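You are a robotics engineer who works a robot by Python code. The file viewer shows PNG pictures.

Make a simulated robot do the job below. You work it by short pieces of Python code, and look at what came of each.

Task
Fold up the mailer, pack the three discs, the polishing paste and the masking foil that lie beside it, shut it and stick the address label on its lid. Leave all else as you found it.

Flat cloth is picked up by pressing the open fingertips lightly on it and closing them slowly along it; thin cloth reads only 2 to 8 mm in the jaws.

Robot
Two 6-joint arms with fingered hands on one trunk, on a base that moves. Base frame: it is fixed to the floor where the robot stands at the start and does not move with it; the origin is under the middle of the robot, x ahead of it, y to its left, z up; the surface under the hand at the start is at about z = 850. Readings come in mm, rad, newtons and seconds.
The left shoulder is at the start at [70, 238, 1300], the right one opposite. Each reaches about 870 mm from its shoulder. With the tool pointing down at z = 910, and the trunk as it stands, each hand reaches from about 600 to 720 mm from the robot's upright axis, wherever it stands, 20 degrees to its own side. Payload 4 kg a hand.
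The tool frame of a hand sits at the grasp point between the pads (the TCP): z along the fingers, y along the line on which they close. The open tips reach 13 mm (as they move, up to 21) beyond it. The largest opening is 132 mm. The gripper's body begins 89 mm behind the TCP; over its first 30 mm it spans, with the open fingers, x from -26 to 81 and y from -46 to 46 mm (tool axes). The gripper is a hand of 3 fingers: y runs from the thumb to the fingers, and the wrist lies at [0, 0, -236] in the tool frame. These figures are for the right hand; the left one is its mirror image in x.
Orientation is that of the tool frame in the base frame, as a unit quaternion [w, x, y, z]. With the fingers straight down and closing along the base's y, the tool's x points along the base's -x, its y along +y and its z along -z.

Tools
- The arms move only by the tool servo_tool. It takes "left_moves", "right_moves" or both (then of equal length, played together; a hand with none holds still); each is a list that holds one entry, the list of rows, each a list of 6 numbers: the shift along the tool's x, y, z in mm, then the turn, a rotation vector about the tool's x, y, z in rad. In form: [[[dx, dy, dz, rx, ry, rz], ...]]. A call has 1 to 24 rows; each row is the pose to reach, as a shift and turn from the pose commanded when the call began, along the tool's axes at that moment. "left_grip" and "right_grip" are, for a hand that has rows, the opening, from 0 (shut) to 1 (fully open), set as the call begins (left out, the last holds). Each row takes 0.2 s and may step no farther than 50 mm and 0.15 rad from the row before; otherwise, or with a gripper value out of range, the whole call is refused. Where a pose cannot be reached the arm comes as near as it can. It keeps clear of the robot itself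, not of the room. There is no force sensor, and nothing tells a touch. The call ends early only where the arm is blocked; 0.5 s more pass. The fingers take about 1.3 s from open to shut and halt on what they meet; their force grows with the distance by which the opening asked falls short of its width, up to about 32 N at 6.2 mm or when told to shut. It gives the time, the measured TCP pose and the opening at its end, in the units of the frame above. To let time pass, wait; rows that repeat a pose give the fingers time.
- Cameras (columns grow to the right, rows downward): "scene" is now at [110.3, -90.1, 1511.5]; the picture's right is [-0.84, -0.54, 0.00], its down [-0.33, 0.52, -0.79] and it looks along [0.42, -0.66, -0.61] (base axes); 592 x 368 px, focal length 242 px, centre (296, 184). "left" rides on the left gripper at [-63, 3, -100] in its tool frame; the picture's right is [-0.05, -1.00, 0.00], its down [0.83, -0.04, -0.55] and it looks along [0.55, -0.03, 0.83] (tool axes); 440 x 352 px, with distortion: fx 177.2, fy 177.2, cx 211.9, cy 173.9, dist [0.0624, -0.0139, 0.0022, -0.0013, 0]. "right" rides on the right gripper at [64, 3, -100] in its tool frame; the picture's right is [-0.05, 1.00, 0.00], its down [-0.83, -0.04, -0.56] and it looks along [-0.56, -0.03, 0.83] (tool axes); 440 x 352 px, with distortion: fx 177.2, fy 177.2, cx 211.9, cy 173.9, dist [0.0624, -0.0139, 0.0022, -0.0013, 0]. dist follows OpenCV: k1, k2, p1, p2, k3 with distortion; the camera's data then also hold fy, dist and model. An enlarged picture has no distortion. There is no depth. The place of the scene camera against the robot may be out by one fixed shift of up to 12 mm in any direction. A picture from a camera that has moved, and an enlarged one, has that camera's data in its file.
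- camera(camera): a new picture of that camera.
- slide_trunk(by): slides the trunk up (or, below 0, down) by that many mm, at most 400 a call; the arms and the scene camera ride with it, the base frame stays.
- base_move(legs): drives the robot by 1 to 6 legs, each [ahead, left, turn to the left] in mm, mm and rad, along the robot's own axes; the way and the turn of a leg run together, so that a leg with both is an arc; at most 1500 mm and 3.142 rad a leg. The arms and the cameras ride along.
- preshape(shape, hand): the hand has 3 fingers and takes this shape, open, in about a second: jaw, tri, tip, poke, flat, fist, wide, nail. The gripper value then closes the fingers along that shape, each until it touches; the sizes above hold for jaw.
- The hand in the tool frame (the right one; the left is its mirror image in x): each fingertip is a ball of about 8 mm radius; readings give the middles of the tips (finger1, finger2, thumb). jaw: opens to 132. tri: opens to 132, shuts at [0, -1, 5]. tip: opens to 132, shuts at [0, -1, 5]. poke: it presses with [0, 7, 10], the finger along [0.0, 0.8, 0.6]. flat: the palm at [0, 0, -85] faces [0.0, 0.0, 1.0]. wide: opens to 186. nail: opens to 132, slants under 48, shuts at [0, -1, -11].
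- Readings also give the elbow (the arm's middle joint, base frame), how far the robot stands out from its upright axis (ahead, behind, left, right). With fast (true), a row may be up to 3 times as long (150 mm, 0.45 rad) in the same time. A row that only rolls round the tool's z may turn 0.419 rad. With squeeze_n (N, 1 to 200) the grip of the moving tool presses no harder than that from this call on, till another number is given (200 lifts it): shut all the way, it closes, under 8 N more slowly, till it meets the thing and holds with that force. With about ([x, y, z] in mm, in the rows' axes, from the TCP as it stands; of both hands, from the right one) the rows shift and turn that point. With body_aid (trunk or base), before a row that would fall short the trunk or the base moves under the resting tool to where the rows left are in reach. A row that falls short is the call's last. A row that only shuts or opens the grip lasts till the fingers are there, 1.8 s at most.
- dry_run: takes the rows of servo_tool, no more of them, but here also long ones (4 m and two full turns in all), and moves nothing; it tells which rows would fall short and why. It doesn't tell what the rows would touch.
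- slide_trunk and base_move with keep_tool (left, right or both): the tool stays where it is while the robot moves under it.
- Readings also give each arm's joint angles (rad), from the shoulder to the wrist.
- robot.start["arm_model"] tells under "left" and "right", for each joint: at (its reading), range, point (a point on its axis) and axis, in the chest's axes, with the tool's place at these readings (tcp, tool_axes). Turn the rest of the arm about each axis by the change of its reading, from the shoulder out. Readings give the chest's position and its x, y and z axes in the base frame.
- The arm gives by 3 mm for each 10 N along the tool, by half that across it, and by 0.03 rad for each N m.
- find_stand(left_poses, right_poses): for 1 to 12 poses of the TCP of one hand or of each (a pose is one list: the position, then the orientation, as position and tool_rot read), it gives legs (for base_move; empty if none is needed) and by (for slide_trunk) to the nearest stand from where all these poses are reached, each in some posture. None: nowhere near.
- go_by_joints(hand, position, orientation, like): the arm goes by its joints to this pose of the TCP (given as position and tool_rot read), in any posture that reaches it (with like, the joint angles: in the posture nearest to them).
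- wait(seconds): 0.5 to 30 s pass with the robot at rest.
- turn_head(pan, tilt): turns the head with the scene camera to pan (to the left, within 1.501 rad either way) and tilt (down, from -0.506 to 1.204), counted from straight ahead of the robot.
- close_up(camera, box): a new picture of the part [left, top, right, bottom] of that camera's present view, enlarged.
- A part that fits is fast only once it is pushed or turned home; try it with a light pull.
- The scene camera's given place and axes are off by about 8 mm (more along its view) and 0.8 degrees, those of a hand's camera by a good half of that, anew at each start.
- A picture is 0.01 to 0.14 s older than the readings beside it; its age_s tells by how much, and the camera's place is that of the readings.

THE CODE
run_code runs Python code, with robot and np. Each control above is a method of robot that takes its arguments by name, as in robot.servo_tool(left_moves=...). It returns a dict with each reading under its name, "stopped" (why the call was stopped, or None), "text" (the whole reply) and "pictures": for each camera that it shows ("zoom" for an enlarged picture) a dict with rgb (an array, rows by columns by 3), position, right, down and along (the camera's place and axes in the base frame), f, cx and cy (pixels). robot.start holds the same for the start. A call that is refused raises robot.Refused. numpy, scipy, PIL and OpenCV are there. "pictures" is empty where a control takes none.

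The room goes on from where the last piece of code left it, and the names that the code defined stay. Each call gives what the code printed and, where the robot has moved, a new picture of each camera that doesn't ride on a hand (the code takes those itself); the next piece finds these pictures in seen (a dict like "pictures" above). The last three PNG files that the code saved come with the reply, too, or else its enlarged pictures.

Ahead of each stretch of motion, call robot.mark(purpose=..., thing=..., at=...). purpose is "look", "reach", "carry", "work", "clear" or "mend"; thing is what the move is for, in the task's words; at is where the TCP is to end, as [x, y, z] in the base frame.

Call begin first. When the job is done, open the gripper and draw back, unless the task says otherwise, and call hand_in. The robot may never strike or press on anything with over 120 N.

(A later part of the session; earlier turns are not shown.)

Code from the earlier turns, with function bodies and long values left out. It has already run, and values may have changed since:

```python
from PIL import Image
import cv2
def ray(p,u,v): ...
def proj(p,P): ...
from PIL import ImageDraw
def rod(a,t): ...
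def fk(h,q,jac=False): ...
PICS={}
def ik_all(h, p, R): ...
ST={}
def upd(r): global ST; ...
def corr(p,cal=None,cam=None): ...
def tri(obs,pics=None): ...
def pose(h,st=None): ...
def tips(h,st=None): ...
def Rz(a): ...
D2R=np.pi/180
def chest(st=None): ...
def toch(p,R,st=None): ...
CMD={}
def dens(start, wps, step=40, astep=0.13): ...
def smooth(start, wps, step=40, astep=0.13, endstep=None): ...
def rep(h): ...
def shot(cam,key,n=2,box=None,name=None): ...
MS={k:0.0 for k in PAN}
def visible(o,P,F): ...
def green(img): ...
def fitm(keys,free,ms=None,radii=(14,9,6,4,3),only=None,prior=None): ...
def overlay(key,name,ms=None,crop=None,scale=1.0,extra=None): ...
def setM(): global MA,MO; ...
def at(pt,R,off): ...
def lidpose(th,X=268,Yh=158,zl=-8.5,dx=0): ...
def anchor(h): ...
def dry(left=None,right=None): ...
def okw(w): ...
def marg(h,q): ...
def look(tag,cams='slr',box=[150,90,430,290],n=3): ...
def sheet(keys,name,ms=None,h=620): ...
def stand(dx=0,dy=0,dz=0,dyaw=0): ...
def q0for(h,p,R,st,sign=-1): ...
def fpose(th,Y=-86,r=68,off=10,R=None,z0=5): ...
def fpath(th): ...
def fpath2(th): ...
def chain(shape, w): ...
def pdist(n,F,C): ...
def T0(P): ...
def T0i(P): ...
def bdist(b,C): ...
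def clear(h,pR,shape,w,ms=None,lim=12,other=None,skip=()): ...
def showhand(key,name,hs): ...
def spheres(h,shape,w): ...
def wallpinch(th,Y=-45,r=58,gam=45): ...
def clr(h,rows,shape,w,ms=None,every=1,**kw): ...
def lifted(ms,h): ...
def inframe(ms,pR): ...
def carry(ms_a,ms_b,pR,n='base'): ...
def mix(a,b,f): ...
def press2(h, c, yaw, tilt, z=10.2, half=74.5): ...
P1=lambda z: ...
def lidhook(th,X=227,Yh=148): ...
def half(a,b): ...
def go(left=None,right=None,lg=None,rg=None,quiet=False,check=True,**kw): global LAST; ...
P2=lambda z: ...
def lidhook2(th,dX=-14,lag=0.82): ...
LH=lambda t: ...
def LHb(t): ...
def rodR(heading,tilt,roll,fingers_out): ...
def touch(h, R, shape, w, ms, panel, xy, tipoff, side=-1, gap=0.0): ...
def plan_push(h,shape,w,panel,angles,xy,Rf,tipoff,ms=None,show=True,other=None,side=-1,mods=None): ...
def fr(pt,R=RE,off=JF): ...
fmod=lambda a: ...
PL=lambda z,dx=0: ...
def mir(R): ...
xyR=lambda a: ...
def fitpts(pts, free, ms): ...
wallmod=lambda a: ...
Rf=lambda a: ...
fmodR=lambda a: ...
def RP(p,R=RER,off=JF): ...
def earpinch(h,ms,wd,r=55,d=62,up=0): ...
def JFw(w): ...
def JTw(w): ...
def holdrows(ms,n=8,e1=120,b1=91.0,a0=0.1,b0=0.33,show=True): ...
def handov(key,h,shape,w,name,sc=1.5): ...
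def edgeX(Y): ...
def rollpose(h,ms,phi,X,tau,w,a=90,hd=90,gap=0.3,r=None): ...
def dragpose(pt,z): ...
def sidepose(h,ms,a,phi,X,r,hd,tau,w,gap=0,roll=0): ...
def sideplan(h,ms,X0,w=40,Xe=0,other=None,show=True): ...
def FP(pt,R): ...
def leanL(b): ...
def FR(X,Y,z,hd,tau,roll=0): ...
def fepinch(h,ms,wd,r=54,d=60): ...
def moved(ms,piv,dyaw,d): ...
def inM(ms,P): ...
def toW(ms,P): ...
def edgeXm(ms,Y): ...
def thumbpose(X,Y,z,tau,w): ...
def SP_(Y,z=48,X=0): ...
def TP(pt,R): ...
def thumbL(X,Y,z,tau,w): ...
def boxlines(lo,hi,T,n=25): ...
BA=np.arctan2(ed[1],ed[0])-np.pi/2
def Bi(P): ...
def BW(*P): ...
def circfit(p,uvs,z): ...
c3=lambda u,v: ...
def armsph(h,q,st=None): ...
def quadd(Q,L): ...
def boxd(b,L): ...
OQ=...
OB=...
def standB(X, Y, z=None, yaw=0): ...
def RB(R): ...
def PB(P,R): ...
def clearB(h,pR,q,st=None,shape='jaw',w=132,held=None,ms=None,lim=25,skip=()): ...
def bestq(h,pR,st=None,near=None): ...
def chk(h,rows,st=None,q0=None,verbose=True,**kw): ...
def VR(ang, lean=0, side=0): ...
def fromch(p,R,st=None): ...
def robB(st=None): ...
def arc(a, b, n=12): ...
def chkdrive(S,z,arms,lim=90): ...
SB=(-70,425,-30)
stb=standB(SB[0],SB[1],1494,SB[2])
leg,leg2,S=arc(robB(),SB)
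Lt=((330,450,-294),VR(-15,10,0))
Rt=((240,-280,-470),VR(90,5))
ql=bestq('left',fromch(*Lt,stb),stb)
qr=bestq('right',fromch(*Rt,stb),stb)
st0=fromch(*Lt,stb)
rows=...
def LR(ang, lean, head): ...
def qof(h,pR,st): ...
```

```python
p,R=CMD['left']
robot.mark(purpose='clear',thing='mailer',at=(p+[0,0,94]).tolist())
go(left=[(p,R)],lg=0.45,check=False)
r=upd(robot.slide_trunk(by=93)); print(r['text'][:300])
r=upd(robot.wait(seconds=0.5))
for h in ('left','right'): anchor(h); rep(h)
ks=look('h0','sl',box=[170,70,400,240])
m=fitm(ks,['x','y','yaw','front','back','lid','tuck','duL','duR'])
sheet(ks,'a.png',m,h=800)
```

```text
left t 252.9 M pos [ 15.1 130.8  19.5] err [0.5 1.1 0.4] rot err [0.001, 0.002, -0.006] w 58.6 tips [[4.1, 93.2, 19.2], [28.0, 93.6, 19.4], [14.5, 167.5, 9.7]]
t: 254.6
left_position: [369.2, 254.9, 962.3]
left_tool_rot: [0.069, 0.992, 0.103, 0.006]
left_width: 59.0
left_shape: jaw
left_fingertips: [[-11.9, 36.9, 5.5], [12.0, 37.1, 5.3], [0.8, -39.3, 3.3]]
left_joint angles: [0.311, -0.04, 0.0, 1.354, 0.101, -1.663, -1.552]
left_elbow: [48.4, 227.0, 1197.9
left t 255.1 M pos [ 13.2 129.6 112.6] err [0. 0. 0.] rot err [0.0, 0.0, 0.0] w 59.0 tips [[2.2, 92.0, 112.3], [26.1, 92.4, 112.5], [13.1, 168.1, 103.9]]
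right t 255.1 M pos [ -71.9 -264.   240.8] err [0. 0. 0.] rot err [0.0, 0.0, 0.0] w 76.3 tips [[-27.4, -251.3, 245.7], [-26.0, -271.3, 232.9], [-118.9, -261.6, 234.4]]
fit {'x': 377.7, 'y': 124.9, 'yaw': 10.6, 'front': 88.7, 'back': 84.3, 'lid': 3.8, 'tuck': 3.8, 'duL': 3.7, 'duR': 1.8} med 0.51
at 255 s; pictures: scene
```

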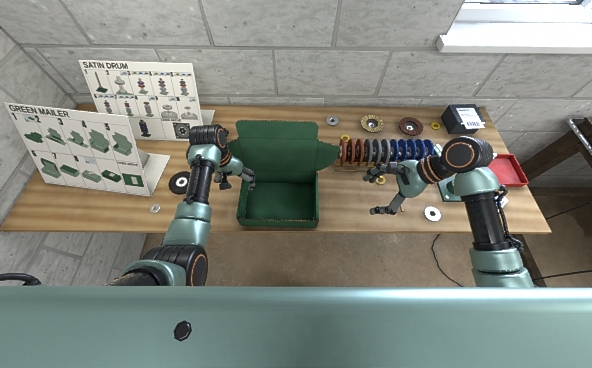

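View /workdir/runs/start0/a.png

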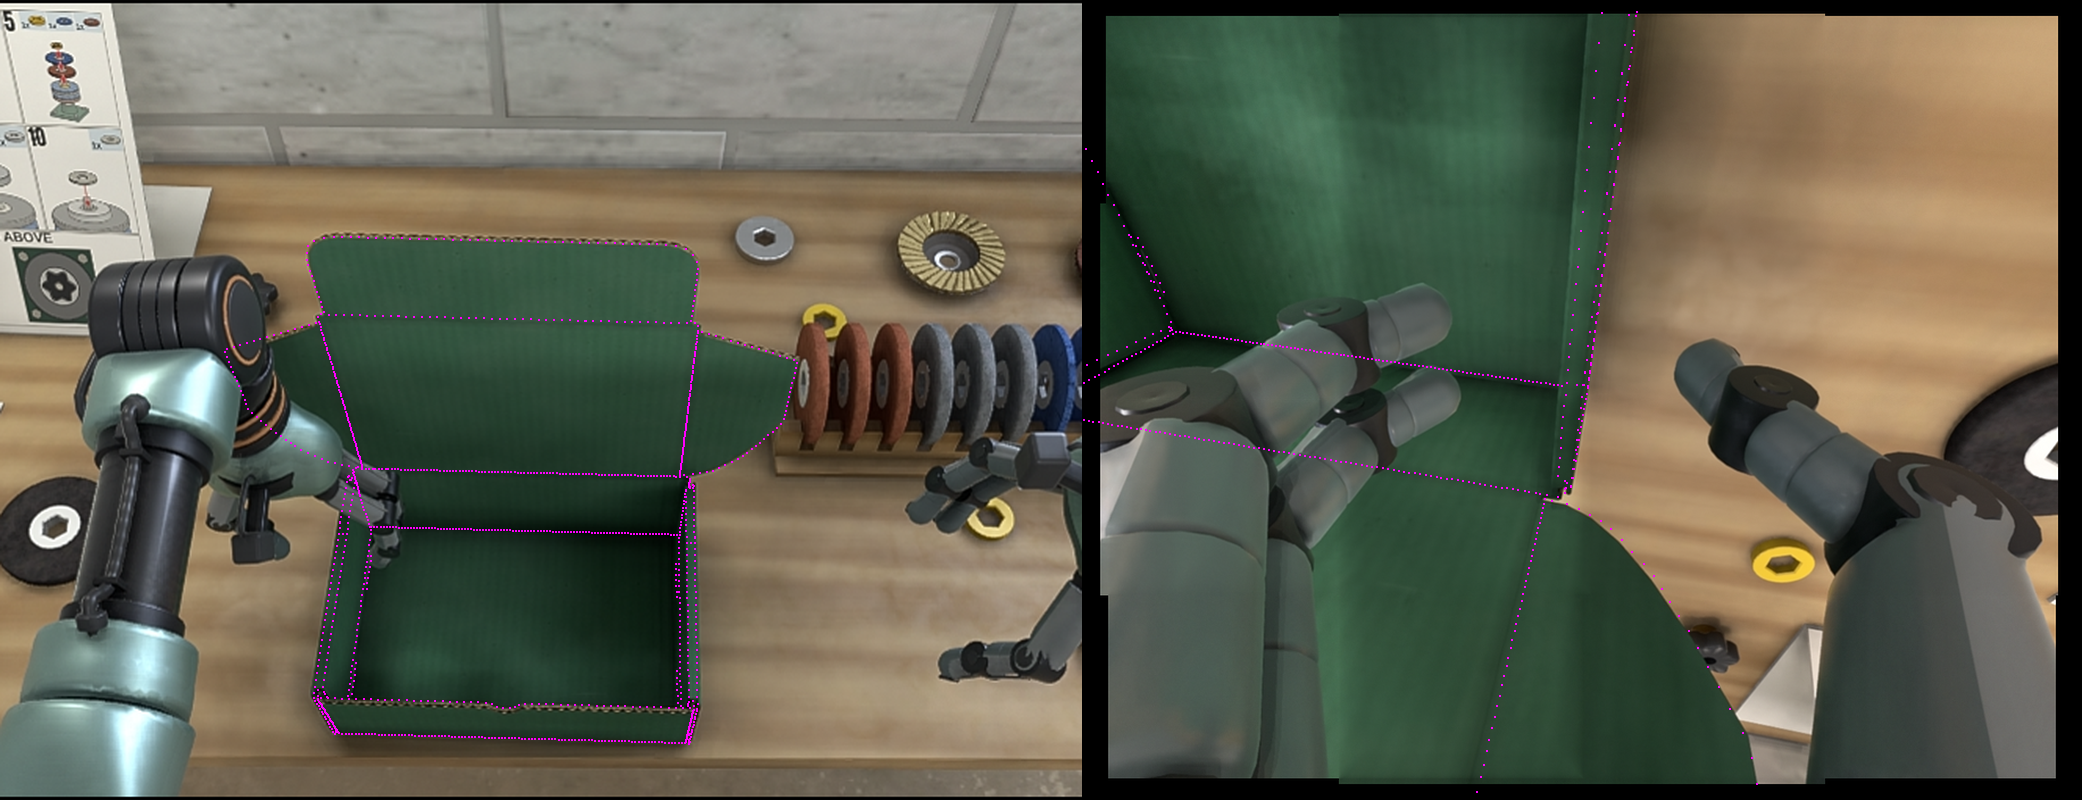

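```python
MS.update(m); setM()
shot('scene','Sp',5,box=[0,45,230,205],name='b.png')
shot('scene','Sw',5,box=[340,0,592,170],name='c.png')
```

```text
at 255 s; pictures: b.png, c.png
```

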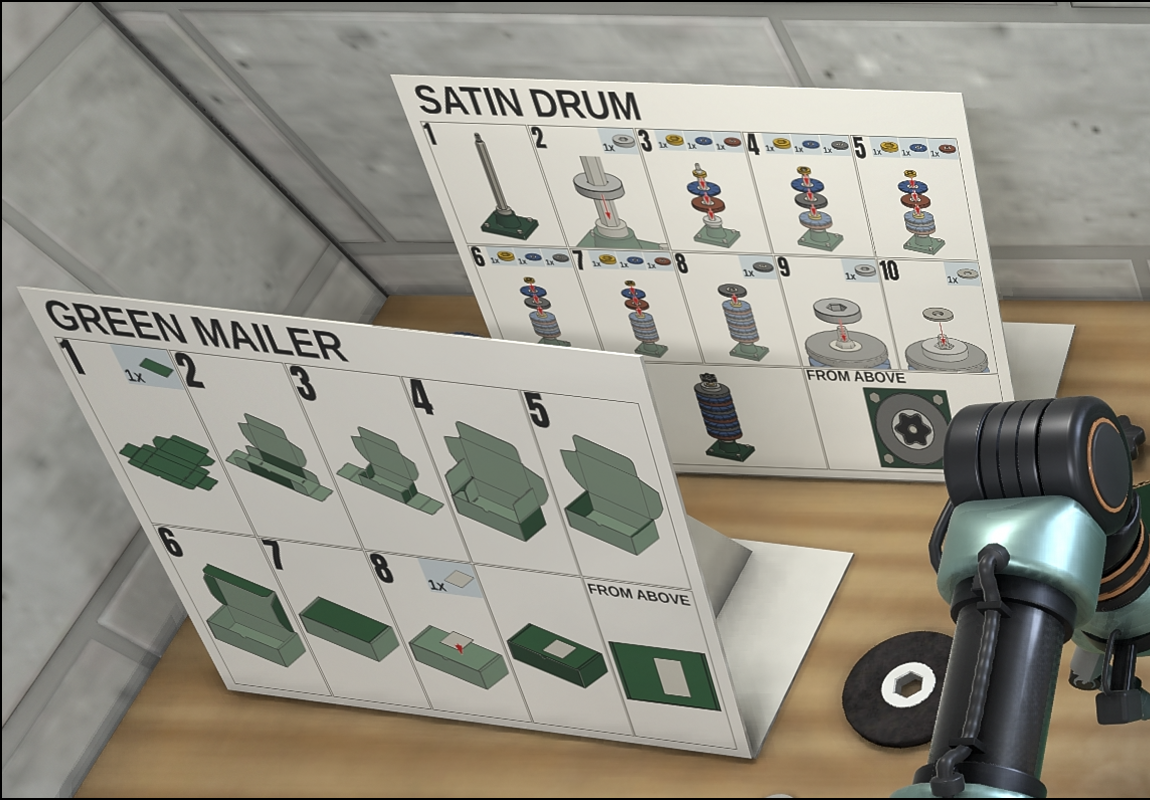

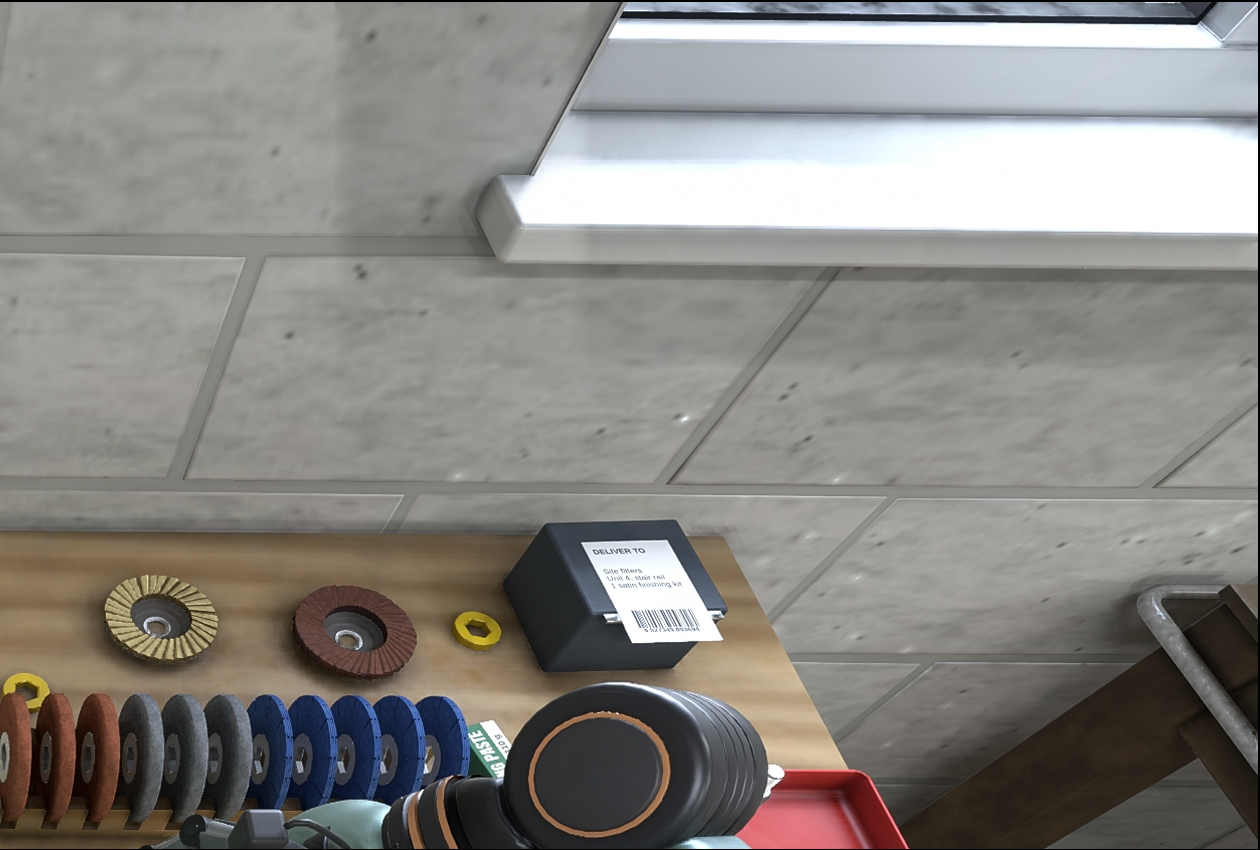

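```python
def onB(p,u,v,axis,val):
    o,d=ray(p,u,v); o=Bi(o); d=d@Rz(BA); return o+d*(val-o[axis])/d[axis]
p=corr(PICS['Sp'])
for n in ('plac1','plac2'): print(n,proj(p,BW(np.array(OQ[n],float))).round(0).tolist())
print('seen plac1',[(750,758),(229,689),(18,286),(641,356)],'plac2 top',[(391,74),(962,93)])
print('corner',onB(p,387,294,2,0),'foot',onB(p,853,553,2,0),'blue',onB(p,464,333,2,18))
for uv in [(750,758),(229,689)]: print(onB(p,*uv,2,0))
for z in (240,260,280): print(z,onB(p,18,286,2,z),onB(p,641,356,2,z))
p=corr(PICS['Sw']); a=onB(p,499,176,0,615); print('sill',a,onB(p,522,226,2,a[2]),onB(p,522,226,1,a[1]),onB(p,478,214,0,615))
print('wall foot',onB(p,100,532,2,0),onB(p,722,537,2,0))
```

```text
plac1 [[753.0, 754.0], [227.0, 690.0], [12.0, 296.0], [639.0, 360.0]]
plac2 [[1030.0, 480.0], [557.0, 462.0], [393.0, 75.0], [963.0, 94.0]]
seen plac1 [(750, 758), (229, 689), (18, 286), (641, 356)] plac2 top [(391, 74), (962, 93)]
corner [623.05 991.54   0.  ] foot [321.99 467.75   0.  ] blue [553.86 875.96  18.  ]
[130.9  496.71   0.  ]
[188.66 921.43   0.  ]
240 [368.28 940.53 240.  ] [306.57 494.97 240.  ]
260 [346.37 906.44 260.  ] [286.76 476.11 260.  ]
280 [324.45 872.35 280.  ] [266.96 457.25 280.  ]
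sill [ 615.   -568.55  332.94] [ 554.61 -567.12  332.94] [ 556.93 -568.55  331.56] [ 615.   -567.34  305.73]
wall foot [ 615.49 -361.33    0.  ] [ 613.14 -955.13    0.  ]
at 255 s; pictures: none, as the robot has not moved
```

```python
OQ['plac1']=[(131,497,0),(189,921,0),(344,901,263),(285,475,262)]
OB['sill']=([553,-2000,303],[615,-565,335])
SB=(-55,605,0); stb=standB(SB[0],SB[1],1494,SB[2]); print(robB(),chest()[0])
Lt=((520,250,-295),LR(-45,30,0)); Rt=((265,-265,-490),VR(0,0))
ql=qof('left',fromch(*Lt,stb),stb); qr=qof('right',fromch(*Rt,stb),stb); print(ql,qr)
mid=(-300,560,0)
S=arc(robB(),mid,10)[2][:10]+arc(mid,SB,8)[2][:8]
chkdrive(S,1494,{'left':(*Lt,ql[1],{}),'right':(*Rt,qr[1],dict(w=76))},lim=120)
print('straight'); chkdrive(arc(robB(),SB,25)[2][:25],1494,{'left':(*Lt,ql[1],{}),'right':(*Rt,qr[1],dict(w=76))},lim=120)
print(Bi(CMD['left'][0]),Bi(fromch(*Lt)[0]))
rl=smooth(CMD['left'],[PB((105,165,200),LR(-80,5,0)),PB((110,190,290),LR(-60,18,0)),fromch(*Lt)],step=45)
rr=smooth(CMD['right'],[fromch(*Rt)],step=32,astep=0.11)
chk('left',rl,lim=60); chk('right',rr,lim=60,w=76); print(dry(rl,rr)['text'])
for tl in (0,-5):
    st0=fromch(*Lt,stb)
    rows=smooth(st0,[PB((500,872,270),LR(-45,14,0)),PB((505,878,180),LR(-45,tl,0))])+dens(PB((505,878,180),LR(-45,tl,0)),[PB((505,878,16),LR(-45,tl,0))],20)
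    Q=chk('left',rows,stb,ql[1],lim=70)
```

```text
[-390.65  -59.51    0.05] [ -92.5  -36.2 1491.9]
(np.float64(0.1230852415284096), array([ 0.23,  0.06,  0.  ,  2.18,  0.06, -1.88, -0.75])) (np.float64(0.21982552146492673), array([-0.47,  0.21,  0.  ,  2.26,  0.19, -1.79,  0.14]))
left [(46.2, 'thtip', 'plac1', 15), (51.3, 'f1tip', 'tuck', 0), (59.6, 'elbow', 'side', 17), (86.6, 'f2tip', 'wall', 17), (106.0, 'f1tip', 'plac2', 17), (110.0, 'f1tip', 'lid', 0)]
right [(63.5, 'f2tip', 'ouL', 7), (64.6, 'f2tip', 'front', 7), (64.8, 'f2tip', 'riL', 7), (66.3, 'f2tip', 'inL', 7), (67.0, 'f2tip', 'feL', 7), (73.7, 'cam', 'plac1', 17)]
straight
left [(46.2, 'thtip', 'plac1', 16), (51.3, 'f1tip', 'tuck', 0), (59.6, 'elbow', 'side', 24), (86.6, 'f2tip', 'wall', 24), (101.1, 'f1tip', 'plac2', 23), (110.0, 'f1tip', 'lid', 0)]
right [(3.7, 'f2m', 'duL', 19), (36.2, 'f2m', 'lid', 17), (52.6, 'f2p', 'tuck', 17), (58.7, 'f1tip', 'riL', 16), (59.0, 'f1tip', 'riR', 7), (59.2, 'f2tip', 'ouL', 17)]
[120.75 129.22 112.6 ] [128.54 191.11 346.  ]
left rows 8 err 0.0 min margin 0.06 at 4 [ 0.22  0.04  0.    2.01  0.05 -1.95 -1.07] max step 0.19 end [ 0.23  0.06  0.    2.18  0.06 -1.88 -0.75]
    [(41.6, 'f2tip', 'tuck', 5), (53.4, 'f2tip', 'lid', 3), (54.3, 'f2tip', 'duL', 3)]
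right rows 6 err 0.0 min margin 0.20 at 4 [-0.39  0.28  0.    2.25  0.36 -1.81  0.2 ] max step 0.17 end [-0.47  0.2   0.    2.26  0.19 -1.79  0.13]
    []
every row is in reach
left fingertips at the last pose, as now bent (base frame): [[389.0, 287.0, 1200.0], [399.0, 307.0, 1209.0], [336.0, 340.0, 1179.0]]
right fingertips at the last pose, as now bent (base frame): [[262.0, -219.0, 996.0], [268.0, -243.0, 996.0], [175.0, -250.0, 997.0]]
left rows 14 err 0.0 min margin 0.12 at 0 [ 0.29  0.09  0.    2.01  0.09 -1.89 -0.75] max step 0.20 end [ 0.65  0.06  0.    0.5   0.05 -1.15 -0.84]
    [(3.3, 'f1tip', 'table', 13), (14.5, 'fore185', 'plac1', 12), (40.6, 'f2tip', 'wall', 4), (49.8, 'elbow', 'side', 1), (65.2, 'cam', 'plac2', 13), (69.4, 'thtip', 'foot1', 13)]
left rows 14 err 18.8 min margin 0.12 at 0 [ 0.29  0.09  0.    2.    0.09 -1.88 -0.75] max step 0.25 end [ 0.81  0.05  0.    0.2   0.03 -1.11 -0.84]
    [(-2.0, 'f2tip', 'table', 13), (32.5, 'fore185', 'plac1', 11), (41.3, 'f2tip', 'wall', 3), (49.7, 'elbow', 'side', 1), (64.5, 'cam', 'plac2', 13)]
at 255 s; pictures: scene
```

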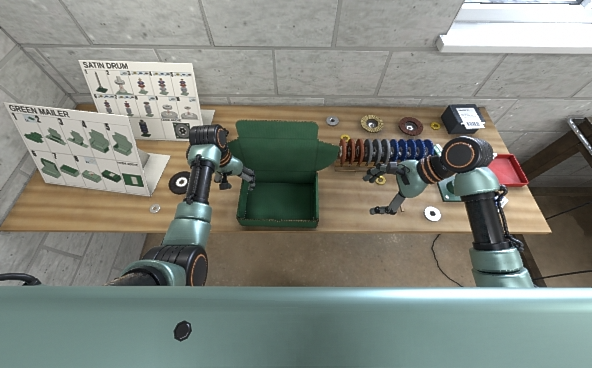

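```python
SB=(-41,605,0); stb=standB(SB[0],SB[1],1492,SB[2])
Lt=((515,245,-295),LR(-90,30,0)); Rt=((265,-265,-490),VR(0,0))
ql=qof('left',fromch(*Lt,stb),stb); qr=qof('right',fromch(*Rt,stb),stb)
mid=(-290,560,0)
S=arc(robB(),mid,10)[2][:10]+arc(mid,SB,8)[2][:8]
chkdrive(S,1492,{'left':(*Lt,ql[1],dict(w=124)),'right':(*Rt,qr[1],dict(w=76))},lim=100)
rl=smooth(CMD['left'],[PB((118,160,200),LR(-90,10,0)),PB((120,180,290),LR(-90,23,0)),fromch(*Lt)],step=42)
rr=smooth(CMD['right'],[fromch(*Rt)],step=32,astep=0.11)
chk('left',rl,lim=60); chk('right',rr,lim=60,w=76)
robot.mark(purpose='reach',thing='blue disc',at=BW(505,878,16).tolist())
go(rl,rr,lg=124/132)
def drive(*tg,**kw):
    # legs through stands (X,Y,yaw) of the table frame
    a=robB(); legs=[]
    for b in tg: legs.append([round(float(x),4) for x in arc(a,b)[0]]); a=np.array(b,float)
    r=upd(robot.base_move(legs=legs,**kw)); t1=ST['t']
    extra=[l for l in r['text'].split('\n') if not l.split(':')[0] in ST]
    upd(robot.wait(seconds=0.5))
    for h in ('left','right'): anchor(h)
    print('legs',legs,'t',t1,'stand',robB().round(1),'chest z',chest()[0][2],extra)
drive(mid,SB)
```

```text
left [(63.3, 'thtip', 'side', 17), (64.2, 'f1tip', 'plac1', 13), (65.1, 'f2tip', 'tuck', 0), (94.7, 'f2tip', 'plac2', 17)]
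right [(59.5, 'f2tip', 'ouL', 7), (60.3, 'f2tip', 'riL', 7), (60.7, 'f2tip', 'front', 7), (61.9, 'f2tip', 'inL', 7), (63.2, 'f2tip', 'feL', 7), (65.2, 'cam', 'plac1', 17)]
left rows 6 err 0.0 min margin 0.08 at 1 [ 0.23 -0.06  0.    1.71 -0.05 -1.78 -1.58] max step 0.18 end [ 0.21  0.03  0.    2.2   0.03 -1.89 -1.55]
    [(53.9, 'blk', 'tuck', 0), (56.7, 'blk', 'duL', 0), (57.4, 'blk', 'lid', 0)]
right rows 6 err 0.0 min margin 0.20 at 4 [-0.39  0.28  0.    2.25  0.36 -1.81  0.2 ] max step 0.17 end [-0.47  0.2   0.    2.26  0.19 -1.79  0.13]
    []
left t 257.3 M pos [ 13.1 188.1 347.3] err [-3.3  2.2  1.3] rot err [-0.001, 0.001, 0.004] w 123.9 tips [[7.3, 118.9, 336.9], [28.0, 118.6, 348.9], [12.9, 258.9, 343.9]]
right t 257.3 M pos [-218.5 -330.5  151.2] err [ 2.8 -0.4 -0. ] rot err [0.003, 0.001, 0.001] w 76.3 tips [[-173.4, -317.9, 146.6], [-173.0, -341.5, 145.6], [-265.9, -331.2, 147.3]]
legs [[102.7927, 619.0705, -0.0009], [249.0, 45.0, 0.0]] t 262.9 stand [-42.  608.5   0.3] chest z 1492.8 []
at 263 s; pictures: scene
```

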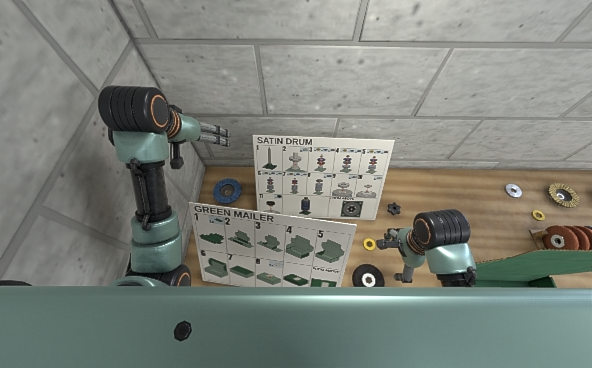

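```python
shot('scene','Sb0',6,box=[175,125,405,290],name='a.png')
shot('left','Lb0',3,name='b.png')
```

```text
at 263 s; pictures: a.png, b.png
```

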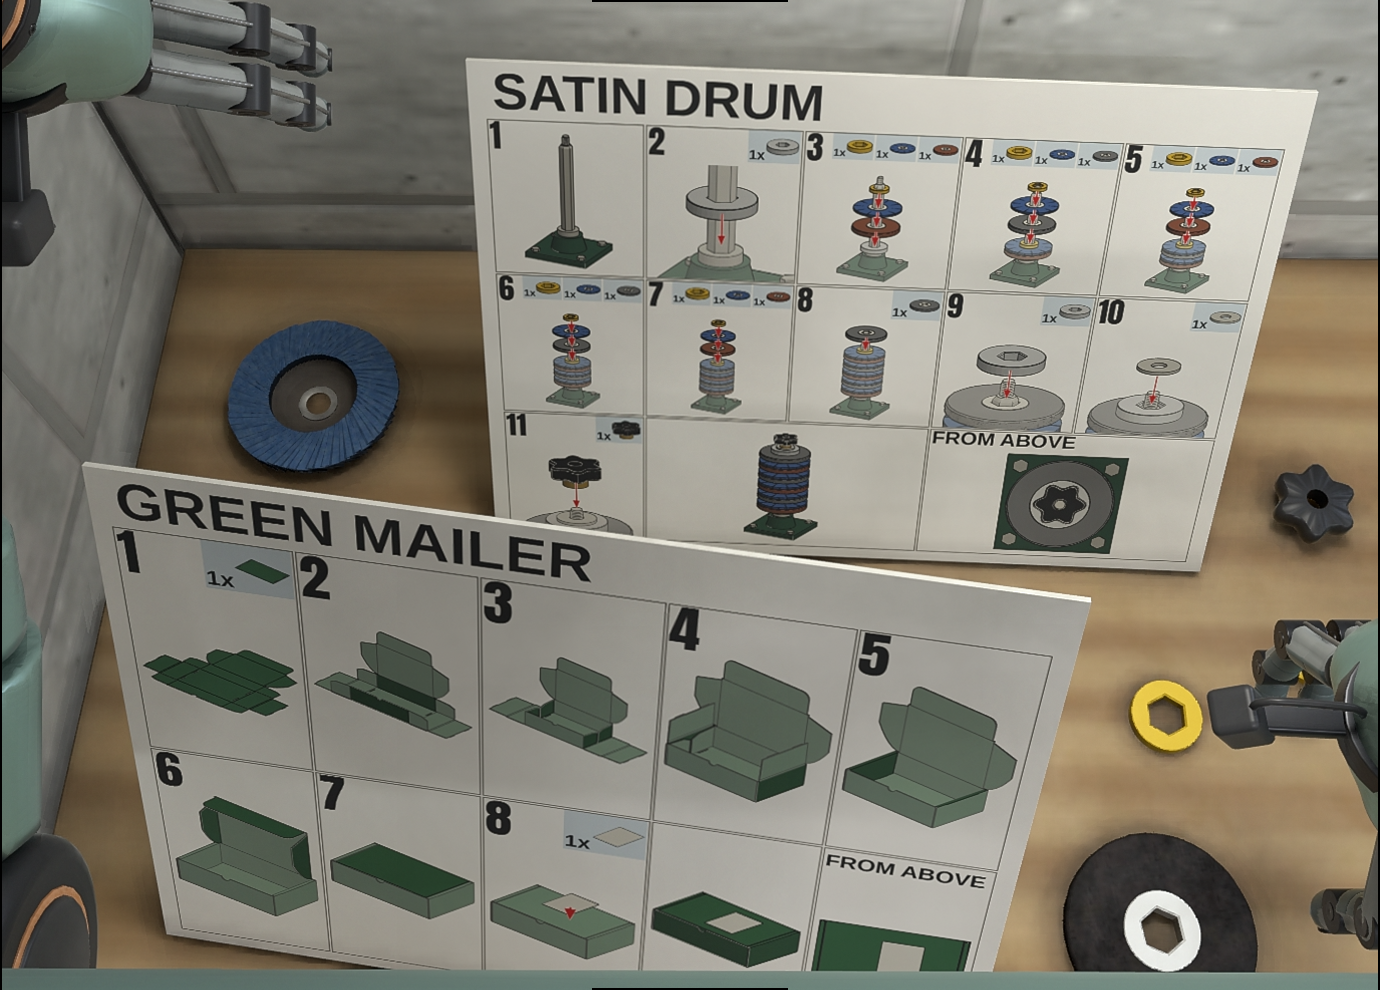

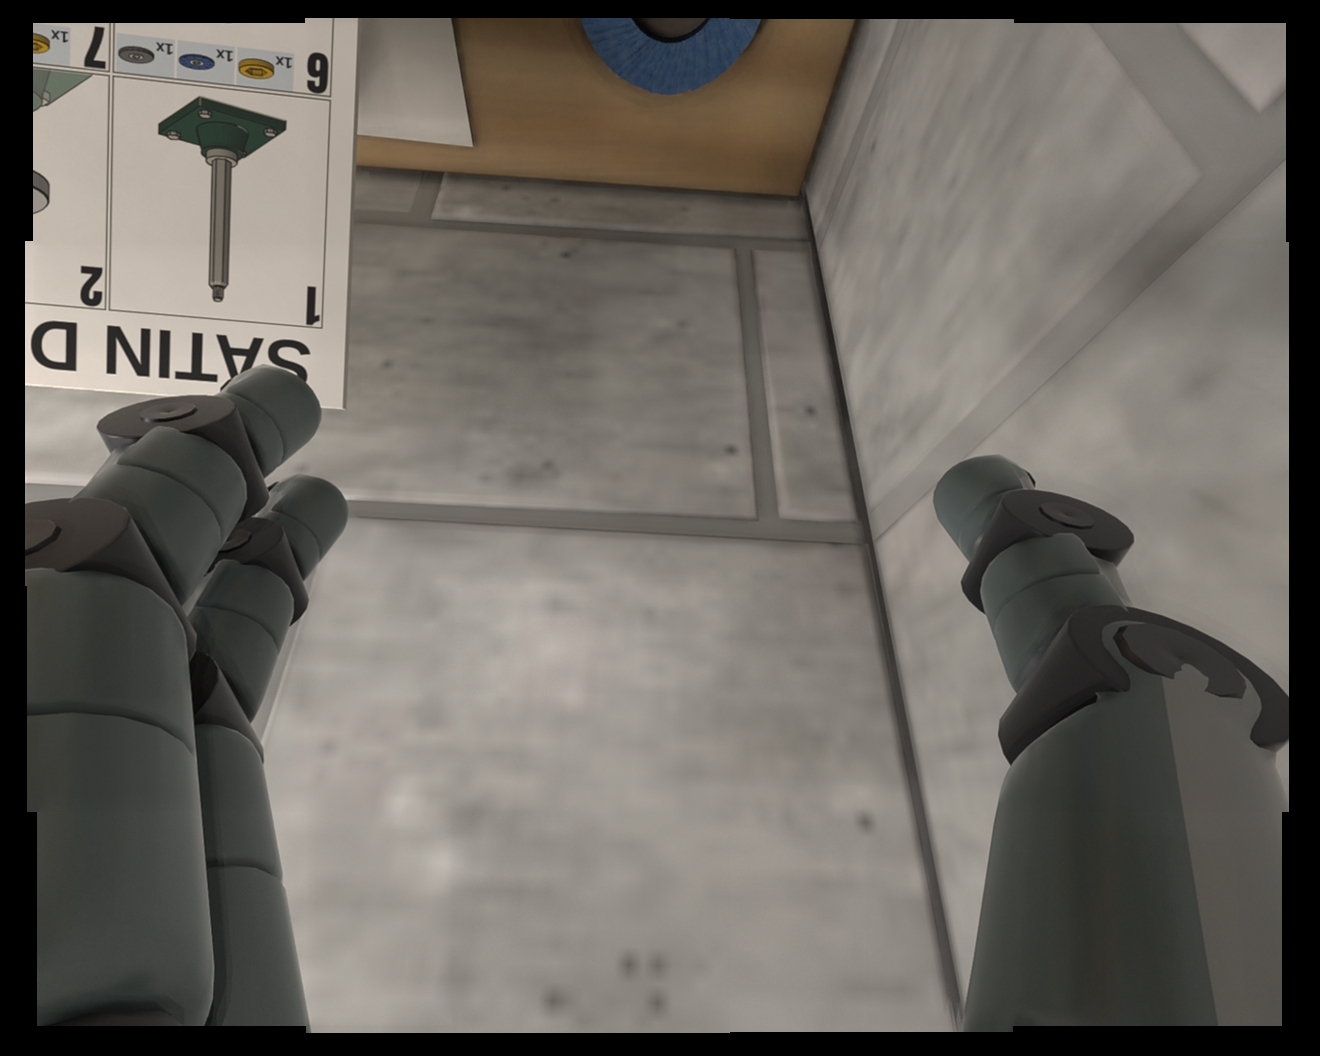

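```python
p=corr(PICS['Sb0'])
for a,b in (((18,286),(83,463)),((641,356),(1091,598)),((391,74),(467,58)),((962,93),(1318,91)),((387,294),(185,250))):
    P,e=tri({'Sp':a,'Sb0':b}); print(Bi(P).round(1),e)
print('corner',onB(p,185,250,2,0), 'left cam',onB(corr(PICS['Lb0']),801,196,2,0))
def contour(key,mask,seed):
    m=cv2.morphologyEx(mask.astype(np.uint8),cv2.MORPH_CLOSE,np.ones((5,5),np.uint8)); n,lab=cv2.connectedComponents(m)
    c,_=cv2.findContours((lab==lab[seed[1],seed[0]]).astype(np.uint8),cv2.RETR_EXTERNAL,cv2.CHAIN_APPROX_NONE); return max(c,key=len)[:,0,:]+0.5
im=p['rgb'].astype(int); c=contour('Sb0',(im[...,2]-im[...,0]>18),(250,400))
for z in (10,15,20,25): print(z,circfit(p,c[::8],z))
print('hole',[onB(p,317.5,403,2,z) for z in (0,3)])
pl=corr(PICS['Lb0']); im=pl['rgb'].astype(int); c2=contour('Lb0',(im[...,2]-im[...,0]>18),(670,70)); c2=c2[(c2[:,1]>24)&(np.hypot(c2[:,0]-668,c2[:,1]-10)>60)]
for z in (10,15,20,25): print(z,circfit(pl,c2[::5],z))
Image.fromarray(p['rgb'][300:500,200:430]).resize((1150,1000),Image.LANCZOS).save('a.png')
```

```text
[328.9 878.9 276.1] [0.2, 0.2]
[275.4 465.  271.8] [0.3, 0.3]
[550.2 740.3 274.5] [0.2, 0.2]
[538.3 322.8 269.6] [0.4, 0.4]
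[606.9 973.4  14.2] [0.6, 0.6]
corner [615.57 979.97   0.  ] left cam [618.72 976.01  -0.  ]
10 (array([501.1, 873.5,  52.9]), np.float64(0.9))
15 (array([498.5, 871.9,  52.6]), np.float64(0.9))
20 (array([495.9, 870.3,  52.3]), np.float64(0.9))
25 (array([493.3, 868.7,  52. ]), np.float64(0.9))
hole [array([499.78, 873.14,   0.  ]), array([498.24, 872.19,   3.  ])]
10 (array([501.7, 867. ,  53.8]), np.float64(0.6))
15 (array([500.1, 866.8,  53.1]), np.float64(0.6))
20 (array([498.6, 866.7,  52.4]), np.float64(0.6))
25 (array([497. , 866.5,  51.7]), np.float64(0.6))
at 263 s; pictures: a.png
```

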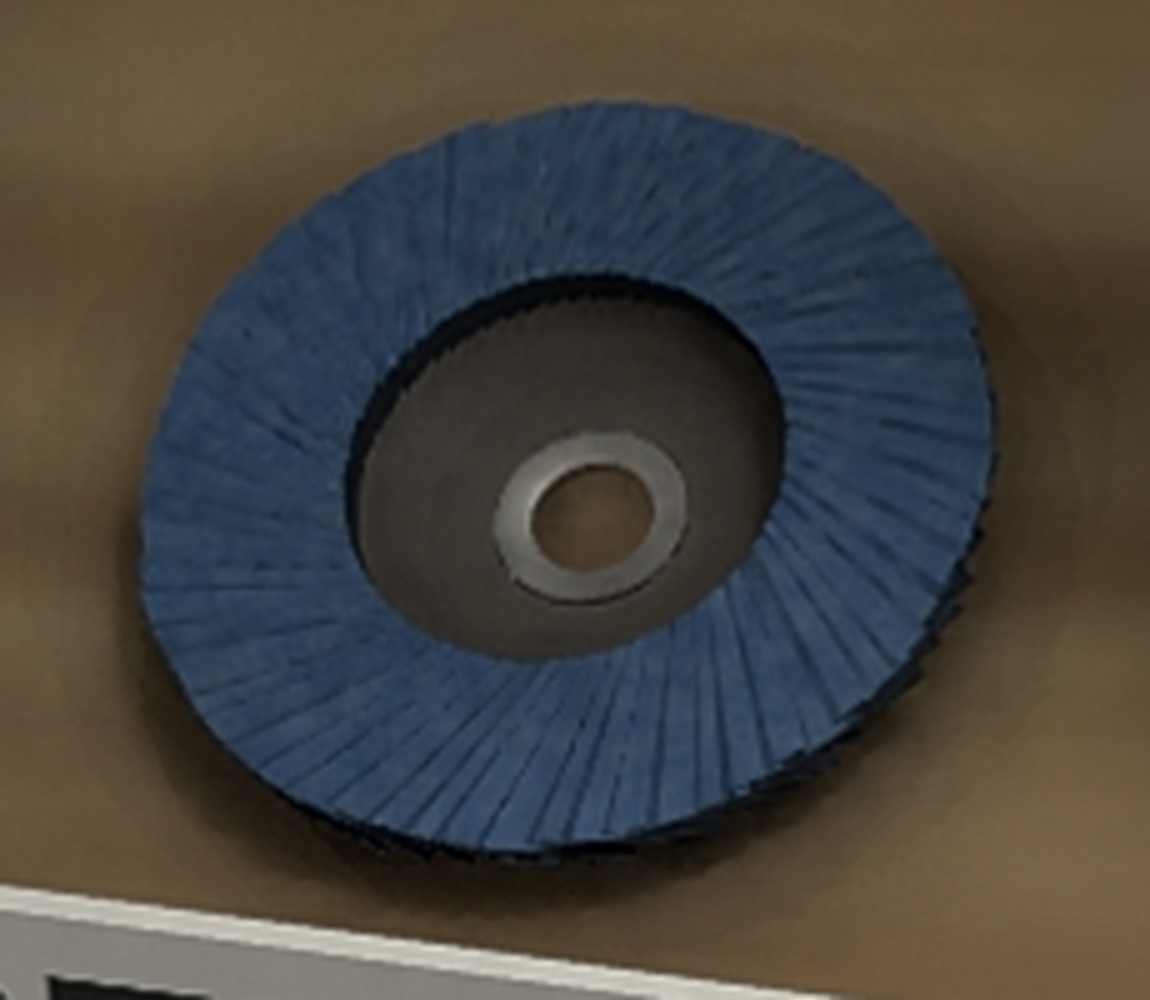

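```python
OQ['plac1']=[(128,490,0),(186,914,0),(335,887,271),(280,470,269)]
OQ['plac2']=[(401,330,0),(418,745,0),(550,740,275),(536,320,272)]
OB['side']=([-3000,978,-850],[800,1200,1500])
bd=np.array([498,869,0.])
for tl in (-3,-4,-5,-6):
    pR=PB(bd+[0,0,14.5],LR(-90,tl,0)); m,q=qof('left',pR,ST); print(tl,q,None if q is None else clearB('left',pR,q,w=126,lim=50))
tl=-5
rows=smooth(CMD['left'],[PB((492,864,270),LR(-90,14,0)),PB(bd+[0,0,170],LR(-90,-1,0)),PB(bd+[0,0,100],LR(-90,tl,0))],step=42)
chk('left',rows,lim=70,w=126); print(dry(rows+dens(rows[-1],[PB(bd+[0,0,14.5],LR(-90,tl,0))],20))['text'])
```

```text
-3 [ 0.6   0.03  0.    0.59  0.02 -1.24 -1.6 ] [(-0.3, 'fore185', 'plac1'), (1.2, 'f2tip', 'table'), (29.3, 'thtip', 'side')]
-4 [ 0.63  0.03  0.    0.53  0.02 -1.24 -1.6 ] [(1.0, 'f2tip', 'table'), (4.5, 'fore185', 'plac1'), (29.3, 'thtip', 'side')]
-5 [ 0.67  0.03  0.    0.47  0.02 -1.22 -1.6 ] [(0.8, 'f2tip', 'table'), (10.7, 'fore185', 'plac1'), (29.3, 'thtip', 'side'), (49.8, 'whouse', 'wall')]
-6 [ 0.72  0.03  0.    0.37  0.02 -1.2  -1.6 ] [(0.6, 'f2tip', 'table'), (19.7, 'fore185', 'plac1'), (29.3, 'thtip', 'side'), (45.6, 'whouse', 'wall')]
left rows 7 err 0.0 min margin 0.09 at 1 [ 0.31  0.05  0.    1.89  0.05 -1.91 -1.56] max step 0.19 end [ 0.5   0.04  0.    1.03  0.03 -1.62 -1.59]
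    [(22.8, 'fore185', 'plac1', 6), (29.3, 'thtip', 'side', 4), (44.8, 'f1tip', 'plac2', 5), (49.9, 'whouse', 'wall', 6)]
every row is in reach
left fingertips at the last pose, as now bent (base frame): [[588.0, 985.0, 860.0], [612.0, 990.0, 858.0], [571.0, 1126.0, 860.0]]
at 263 s; pictures: scene
```

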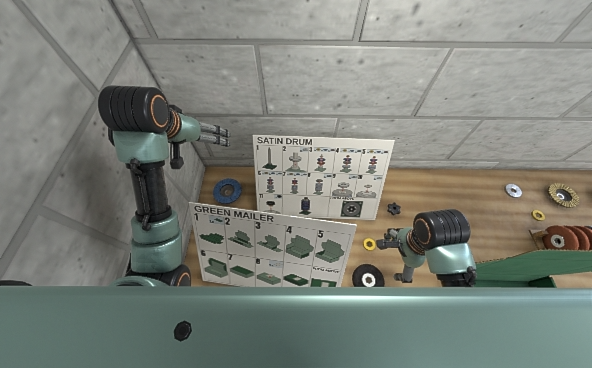

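```python
q=shot('scene','Sfa',5,box=[80,70,220,300]); p=corr(q)
qq=np.array(ST['left_joint angles']); _,_,J,pts=fk('left',qq,True); c,A=chest(); ax=J[3:].T/200; wr=pts[4]; fa=ax[3]*np.sign(ax[3]@(wr-pts[2]))
im=Image.fromarray(p['rgb']); d=ImageDraw.Draw(im)
for s in range(0,301,20):
    C=c+A@(wr-fa*s); v=C-p['position']; n=np.cross(v,A@fa); n/=np.linalg.norm(n)
    for r_,col in ((30,(0,255,0)),(40,(255,255,0)),(50,(255,0,0)),(0,(255,255,255))):
        for sg in (-1,1):
            u,w=proj(p,C+sg*n*r_)[0]; d.ellipse([u-2,w-2,u+2,w+2],fill=col)
    u,w=proj(p,C)[0]; d.text((u+4,w),str(s),fill=(255,255,255))
im.save('a.png')
```

```text
at 263 s; pictures: a.png
```

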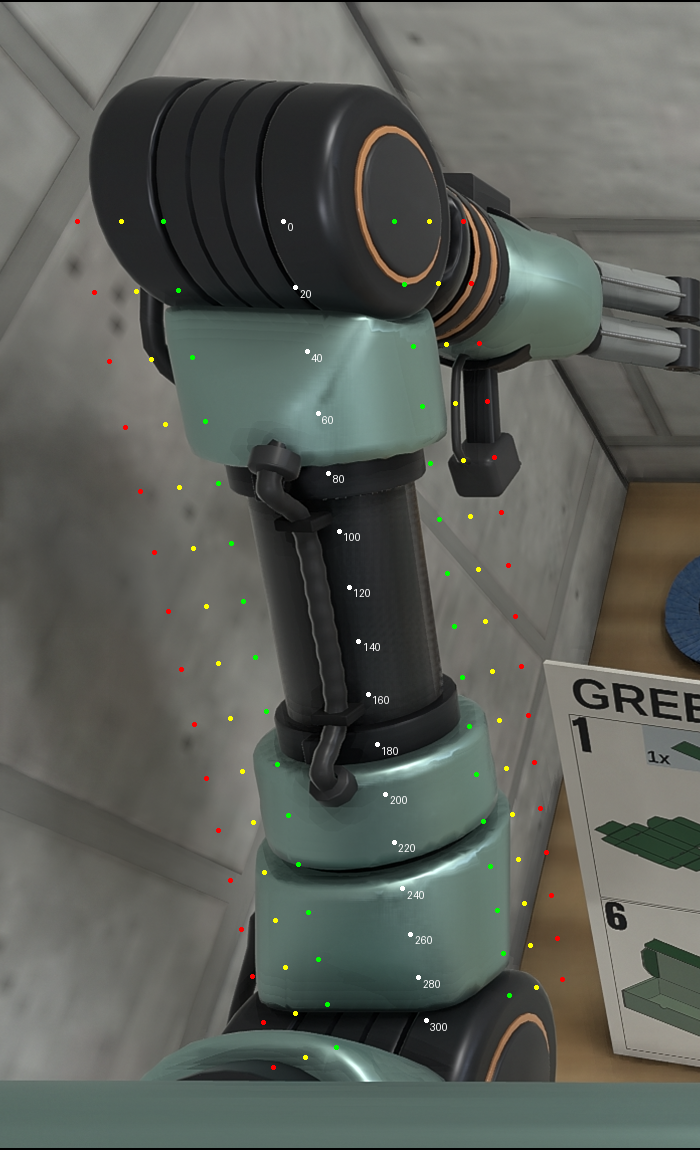

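```python
def armsph(h,q,st=None):
    p,R,J,pts=fk(h,q,True); c,A=chest(st); ax=J[3:].T/200
    sh,el,wr=pts[1],pts[2],pts[4]; fa=ax[3]*np.sign(ax[3]@(wr-el))
    out=[]
    for t in np.linspace(0,1,9): out.append(('upper',sh+(el-sh)*t,55))
    out.append(('elbow',el,64))
    for s,r_ in ((270,46),(240,44),(210,41),(188,40),(170,37),(150,29),(130,27),(110,27),(85,35),(60,43),(35,45)): out.append(('fore%d'%s,wr-fa*s,r_))
    for s in (-15,0,15): out.append(('whouse',wr+ax[4]*s,44))
    C=np.array([o[1] for o in out])@A.T+c
    return [o[0] for o in out],C,np.array([o[2] for o in out],float)
tl=-5.5
rows=smooth(CMD['left'],[PB((492,864,270),LR(-90,14,0)),PB(bd+[0,0,170],LR(-90,-1,0)),PB(bd+[0,0,100],LR(-90,tl,0))],step=42)
chk('left',rows,lim=70,w=126)
robot.mark(purpose='reach',thing='blue disc',at=BW(bd+[0,0,14.5]).tolist())
go(rows,lg=126/132)
def repB(h):
    p,R=pose(h); print(h,'B',Bi(p).round(1),'tips',Bi(tips(h)).round(1).tolist(),'w',ST[h+'_width'],'q',np.round(ST[h+'_joint angles'],2).tolist(),'chest z',ST['chest position'][2])
repB('left')
shot('left','Lb1',3,name='b.png')
pl=corr(PICS['Lb1'])
```

```text
left rows 7 err 0.0 min margin 0.09 at 1 [ 0.31  0.05  0.    1.89  0.05 -1.91 -1.56] max step 0.19 end [ 0.51  0.04  0.    1.01  0.03 -1.62 -1.59]
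    [(29.3, 'thtip', 'side', 4), (31.8, 'fore188', 'plac1', 6), (44.8, 'f1tip', 'plac2', 5), (49.7, 'blk', 'wall', 6)]
left t 265.3 M pos [377.6 877.6 100. ] err [3.1 0.1 0. ] rot err [-0.004, 0.001, 0.0] w 126.0 tips [[366.4, 806.3, 96.4], [390.7, 806.8, 93.5], [375.1, 949.4, 95.4]]
left B [501.1 869.1 100. ] tips [[488.2, 798.0, 96.4], [512.5, 797.9, 93.5], [500.4, 940.8, 95.4]] w 126.0 q [0.5, 0.04, 0.0, 1.03, 0.04, -1.63, -1.6] chest z 1493.5
at 265 s; pictures: scene, b.png
```

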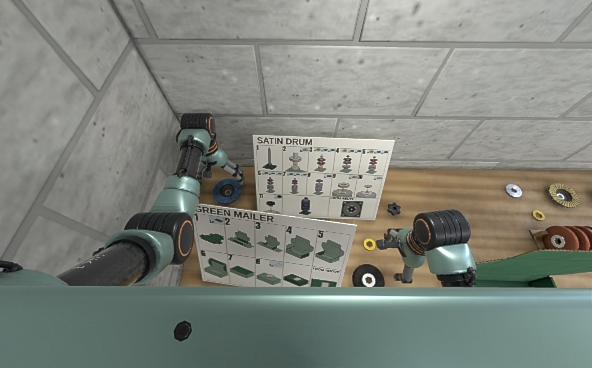

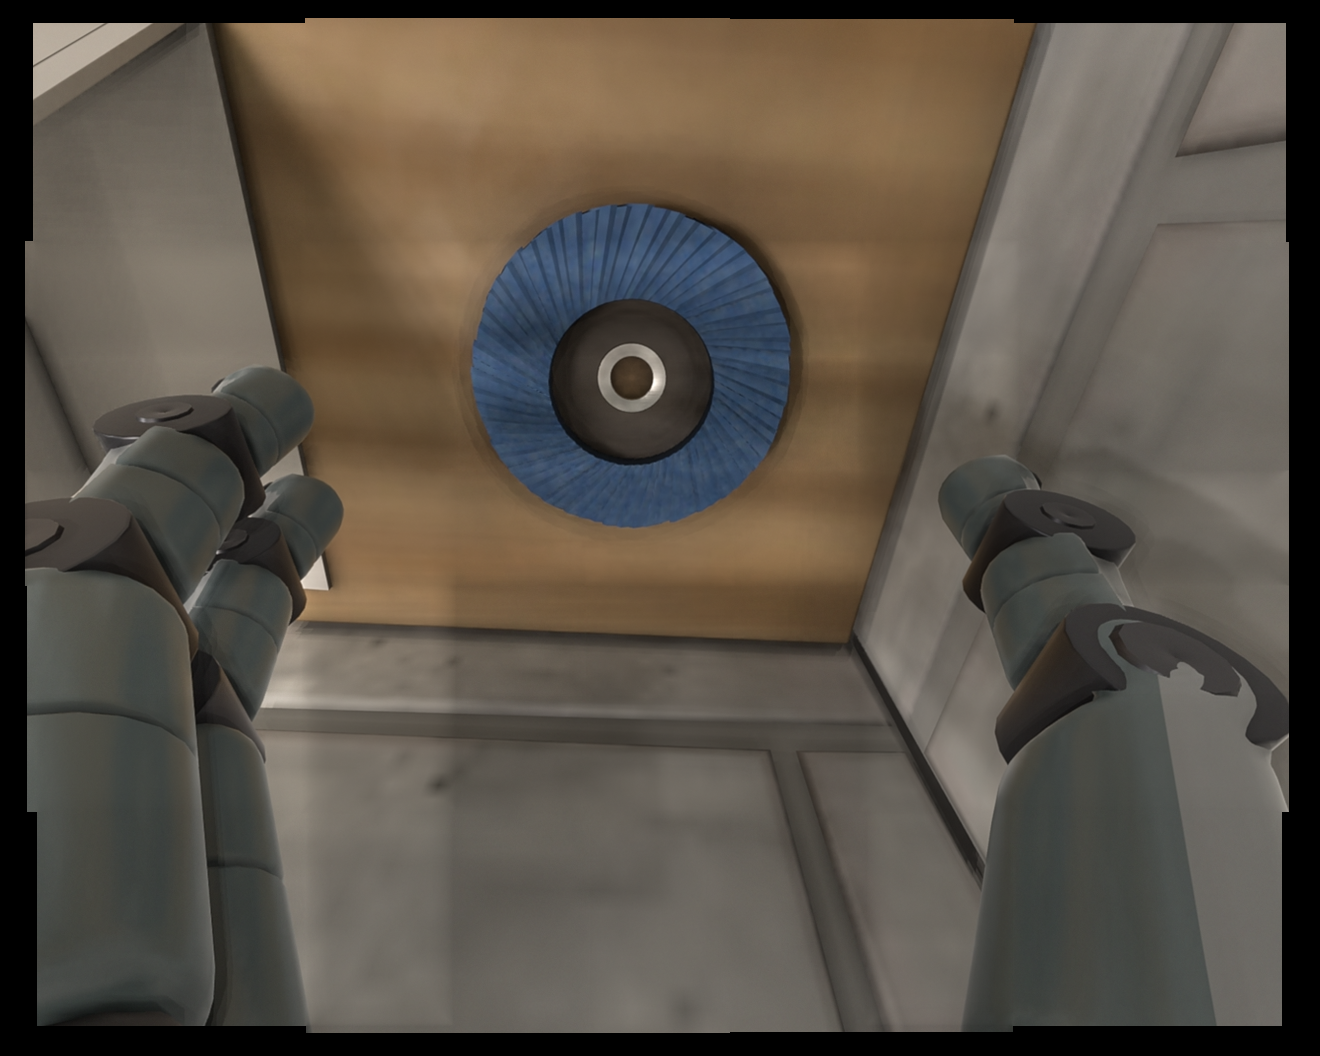

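```python
im=pl['rgb'].astype(int); c2=contour('Lb1',(im[...,2]-im[...,0]>18),(510,370))
for z in (10,14,18): print(z,circfit(pl,c2[::8],z))
print('hole',onB(pl,632,377.5,2,2),'corner',onB(pl,848,643,2,0))
P,e=tri({'Sb0':(317.5,403),'Lb1':(632,377.5)}); print(Bi(P),e)
print('tips in picture',proj(pl,tips('left')))
```

```text
10 (array([501.5, 866.7,  54.3]), np.float64(0.9))
14 (array([500.5, 866.7,  53.1]), np.float64(0.9))
18 (array([499.6, 866.7,  51.9]), np.float64(0.9))
hole [499.94 866.7    2.  ] corner [618.21 974.06   0.  ]
[496.12 868.24  10.89] [2.4, 2.4]
tips in picture [[265.1  409.63]
 [304.03 517.43]
 [987.13 502.58]]
at 265 s; pictures: none, as the robot has not moved
```

```python
bd=np.array([499.5,866.7,0.]); tl=-5.3
g=PB(bd+[0,0,15],LR(-90,tl,0))
rows=dens(CMD['left'],[(*PB(bd+[0,0,45],LR(-90,tl,0)),28),(*PB(bd+[0,0,22],LR(-90,tl,0)),12),(*g,7)])
chk('left',rows,lim=50,w=126)
go(rows); repB('left')
e=Bi(pose('left')[0])-Bi(g[0]); print(e)
if abs(e[2])<2.6 and abs(e[0])<5:
    go([g],lg=0,squeeze_n=15,check=False); repB('left')
shot('left','Lb2',2,name='b.png');
```

```text
left rows 5 err 0.0 min margin 0.17 at 0 [ 0.53  0.03  0.    0.9   0.03 -1.52 -1.6 ] max step 0.16 end [ 0.67  0.03  0.    0.46  0.02 -1.22 -1.6 ]
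    [(1.2, 'f2tip', 'table', 4), (16.9, 'fore188', 'plac1', 2), (30.4, 'thtip', 'side', 0), (48.7, 'blk', 'wall', 1)]
left t 266.7 M pos [377.1 875.3  13.8] err [ 1.1  0.  -1.2] rot err [-0.004, 0.002, 0.0] w 126.0 tips [[365.9, 804.0, 10.2], [390.3, 804.4, 7.4], [374.7, 947.0, 9.2]]
left B [500.6 866.7  13.8] tips [[487.7, 795.7, 10.2], [512.0, 795.6, 7.4], [499.9, 938.5, 9.2]] w 126.0 q [0.66, 0.03, 0.0, 0.49, 0.03, -1.24, -1.61] chest z 1493.5
[ 1.11  0.01 -1.2 ]
left t 269.0 M pos [376.8 875.4  15.3] err [0.7 0.2 0.3] rot err [-0.006, 0.003, 0.002] w 96.2 tips [[366.4, 818.7, 12.4], [389.8, 820.5, 9.5], [375.1, 935.5, 11.5]]
left B [500.2 866.9  15.3] tips [[488.5, 810.4, 12.4], [511.9, 811.7, 9.5], [500.0, 927.0, 11.5]] w 96.2 q [0.67, 0.03, 0.0, 0.46, 0.03, -1.23, -1.61] chest z 1493.4
at 269 s; pictures: scene, b.png
```

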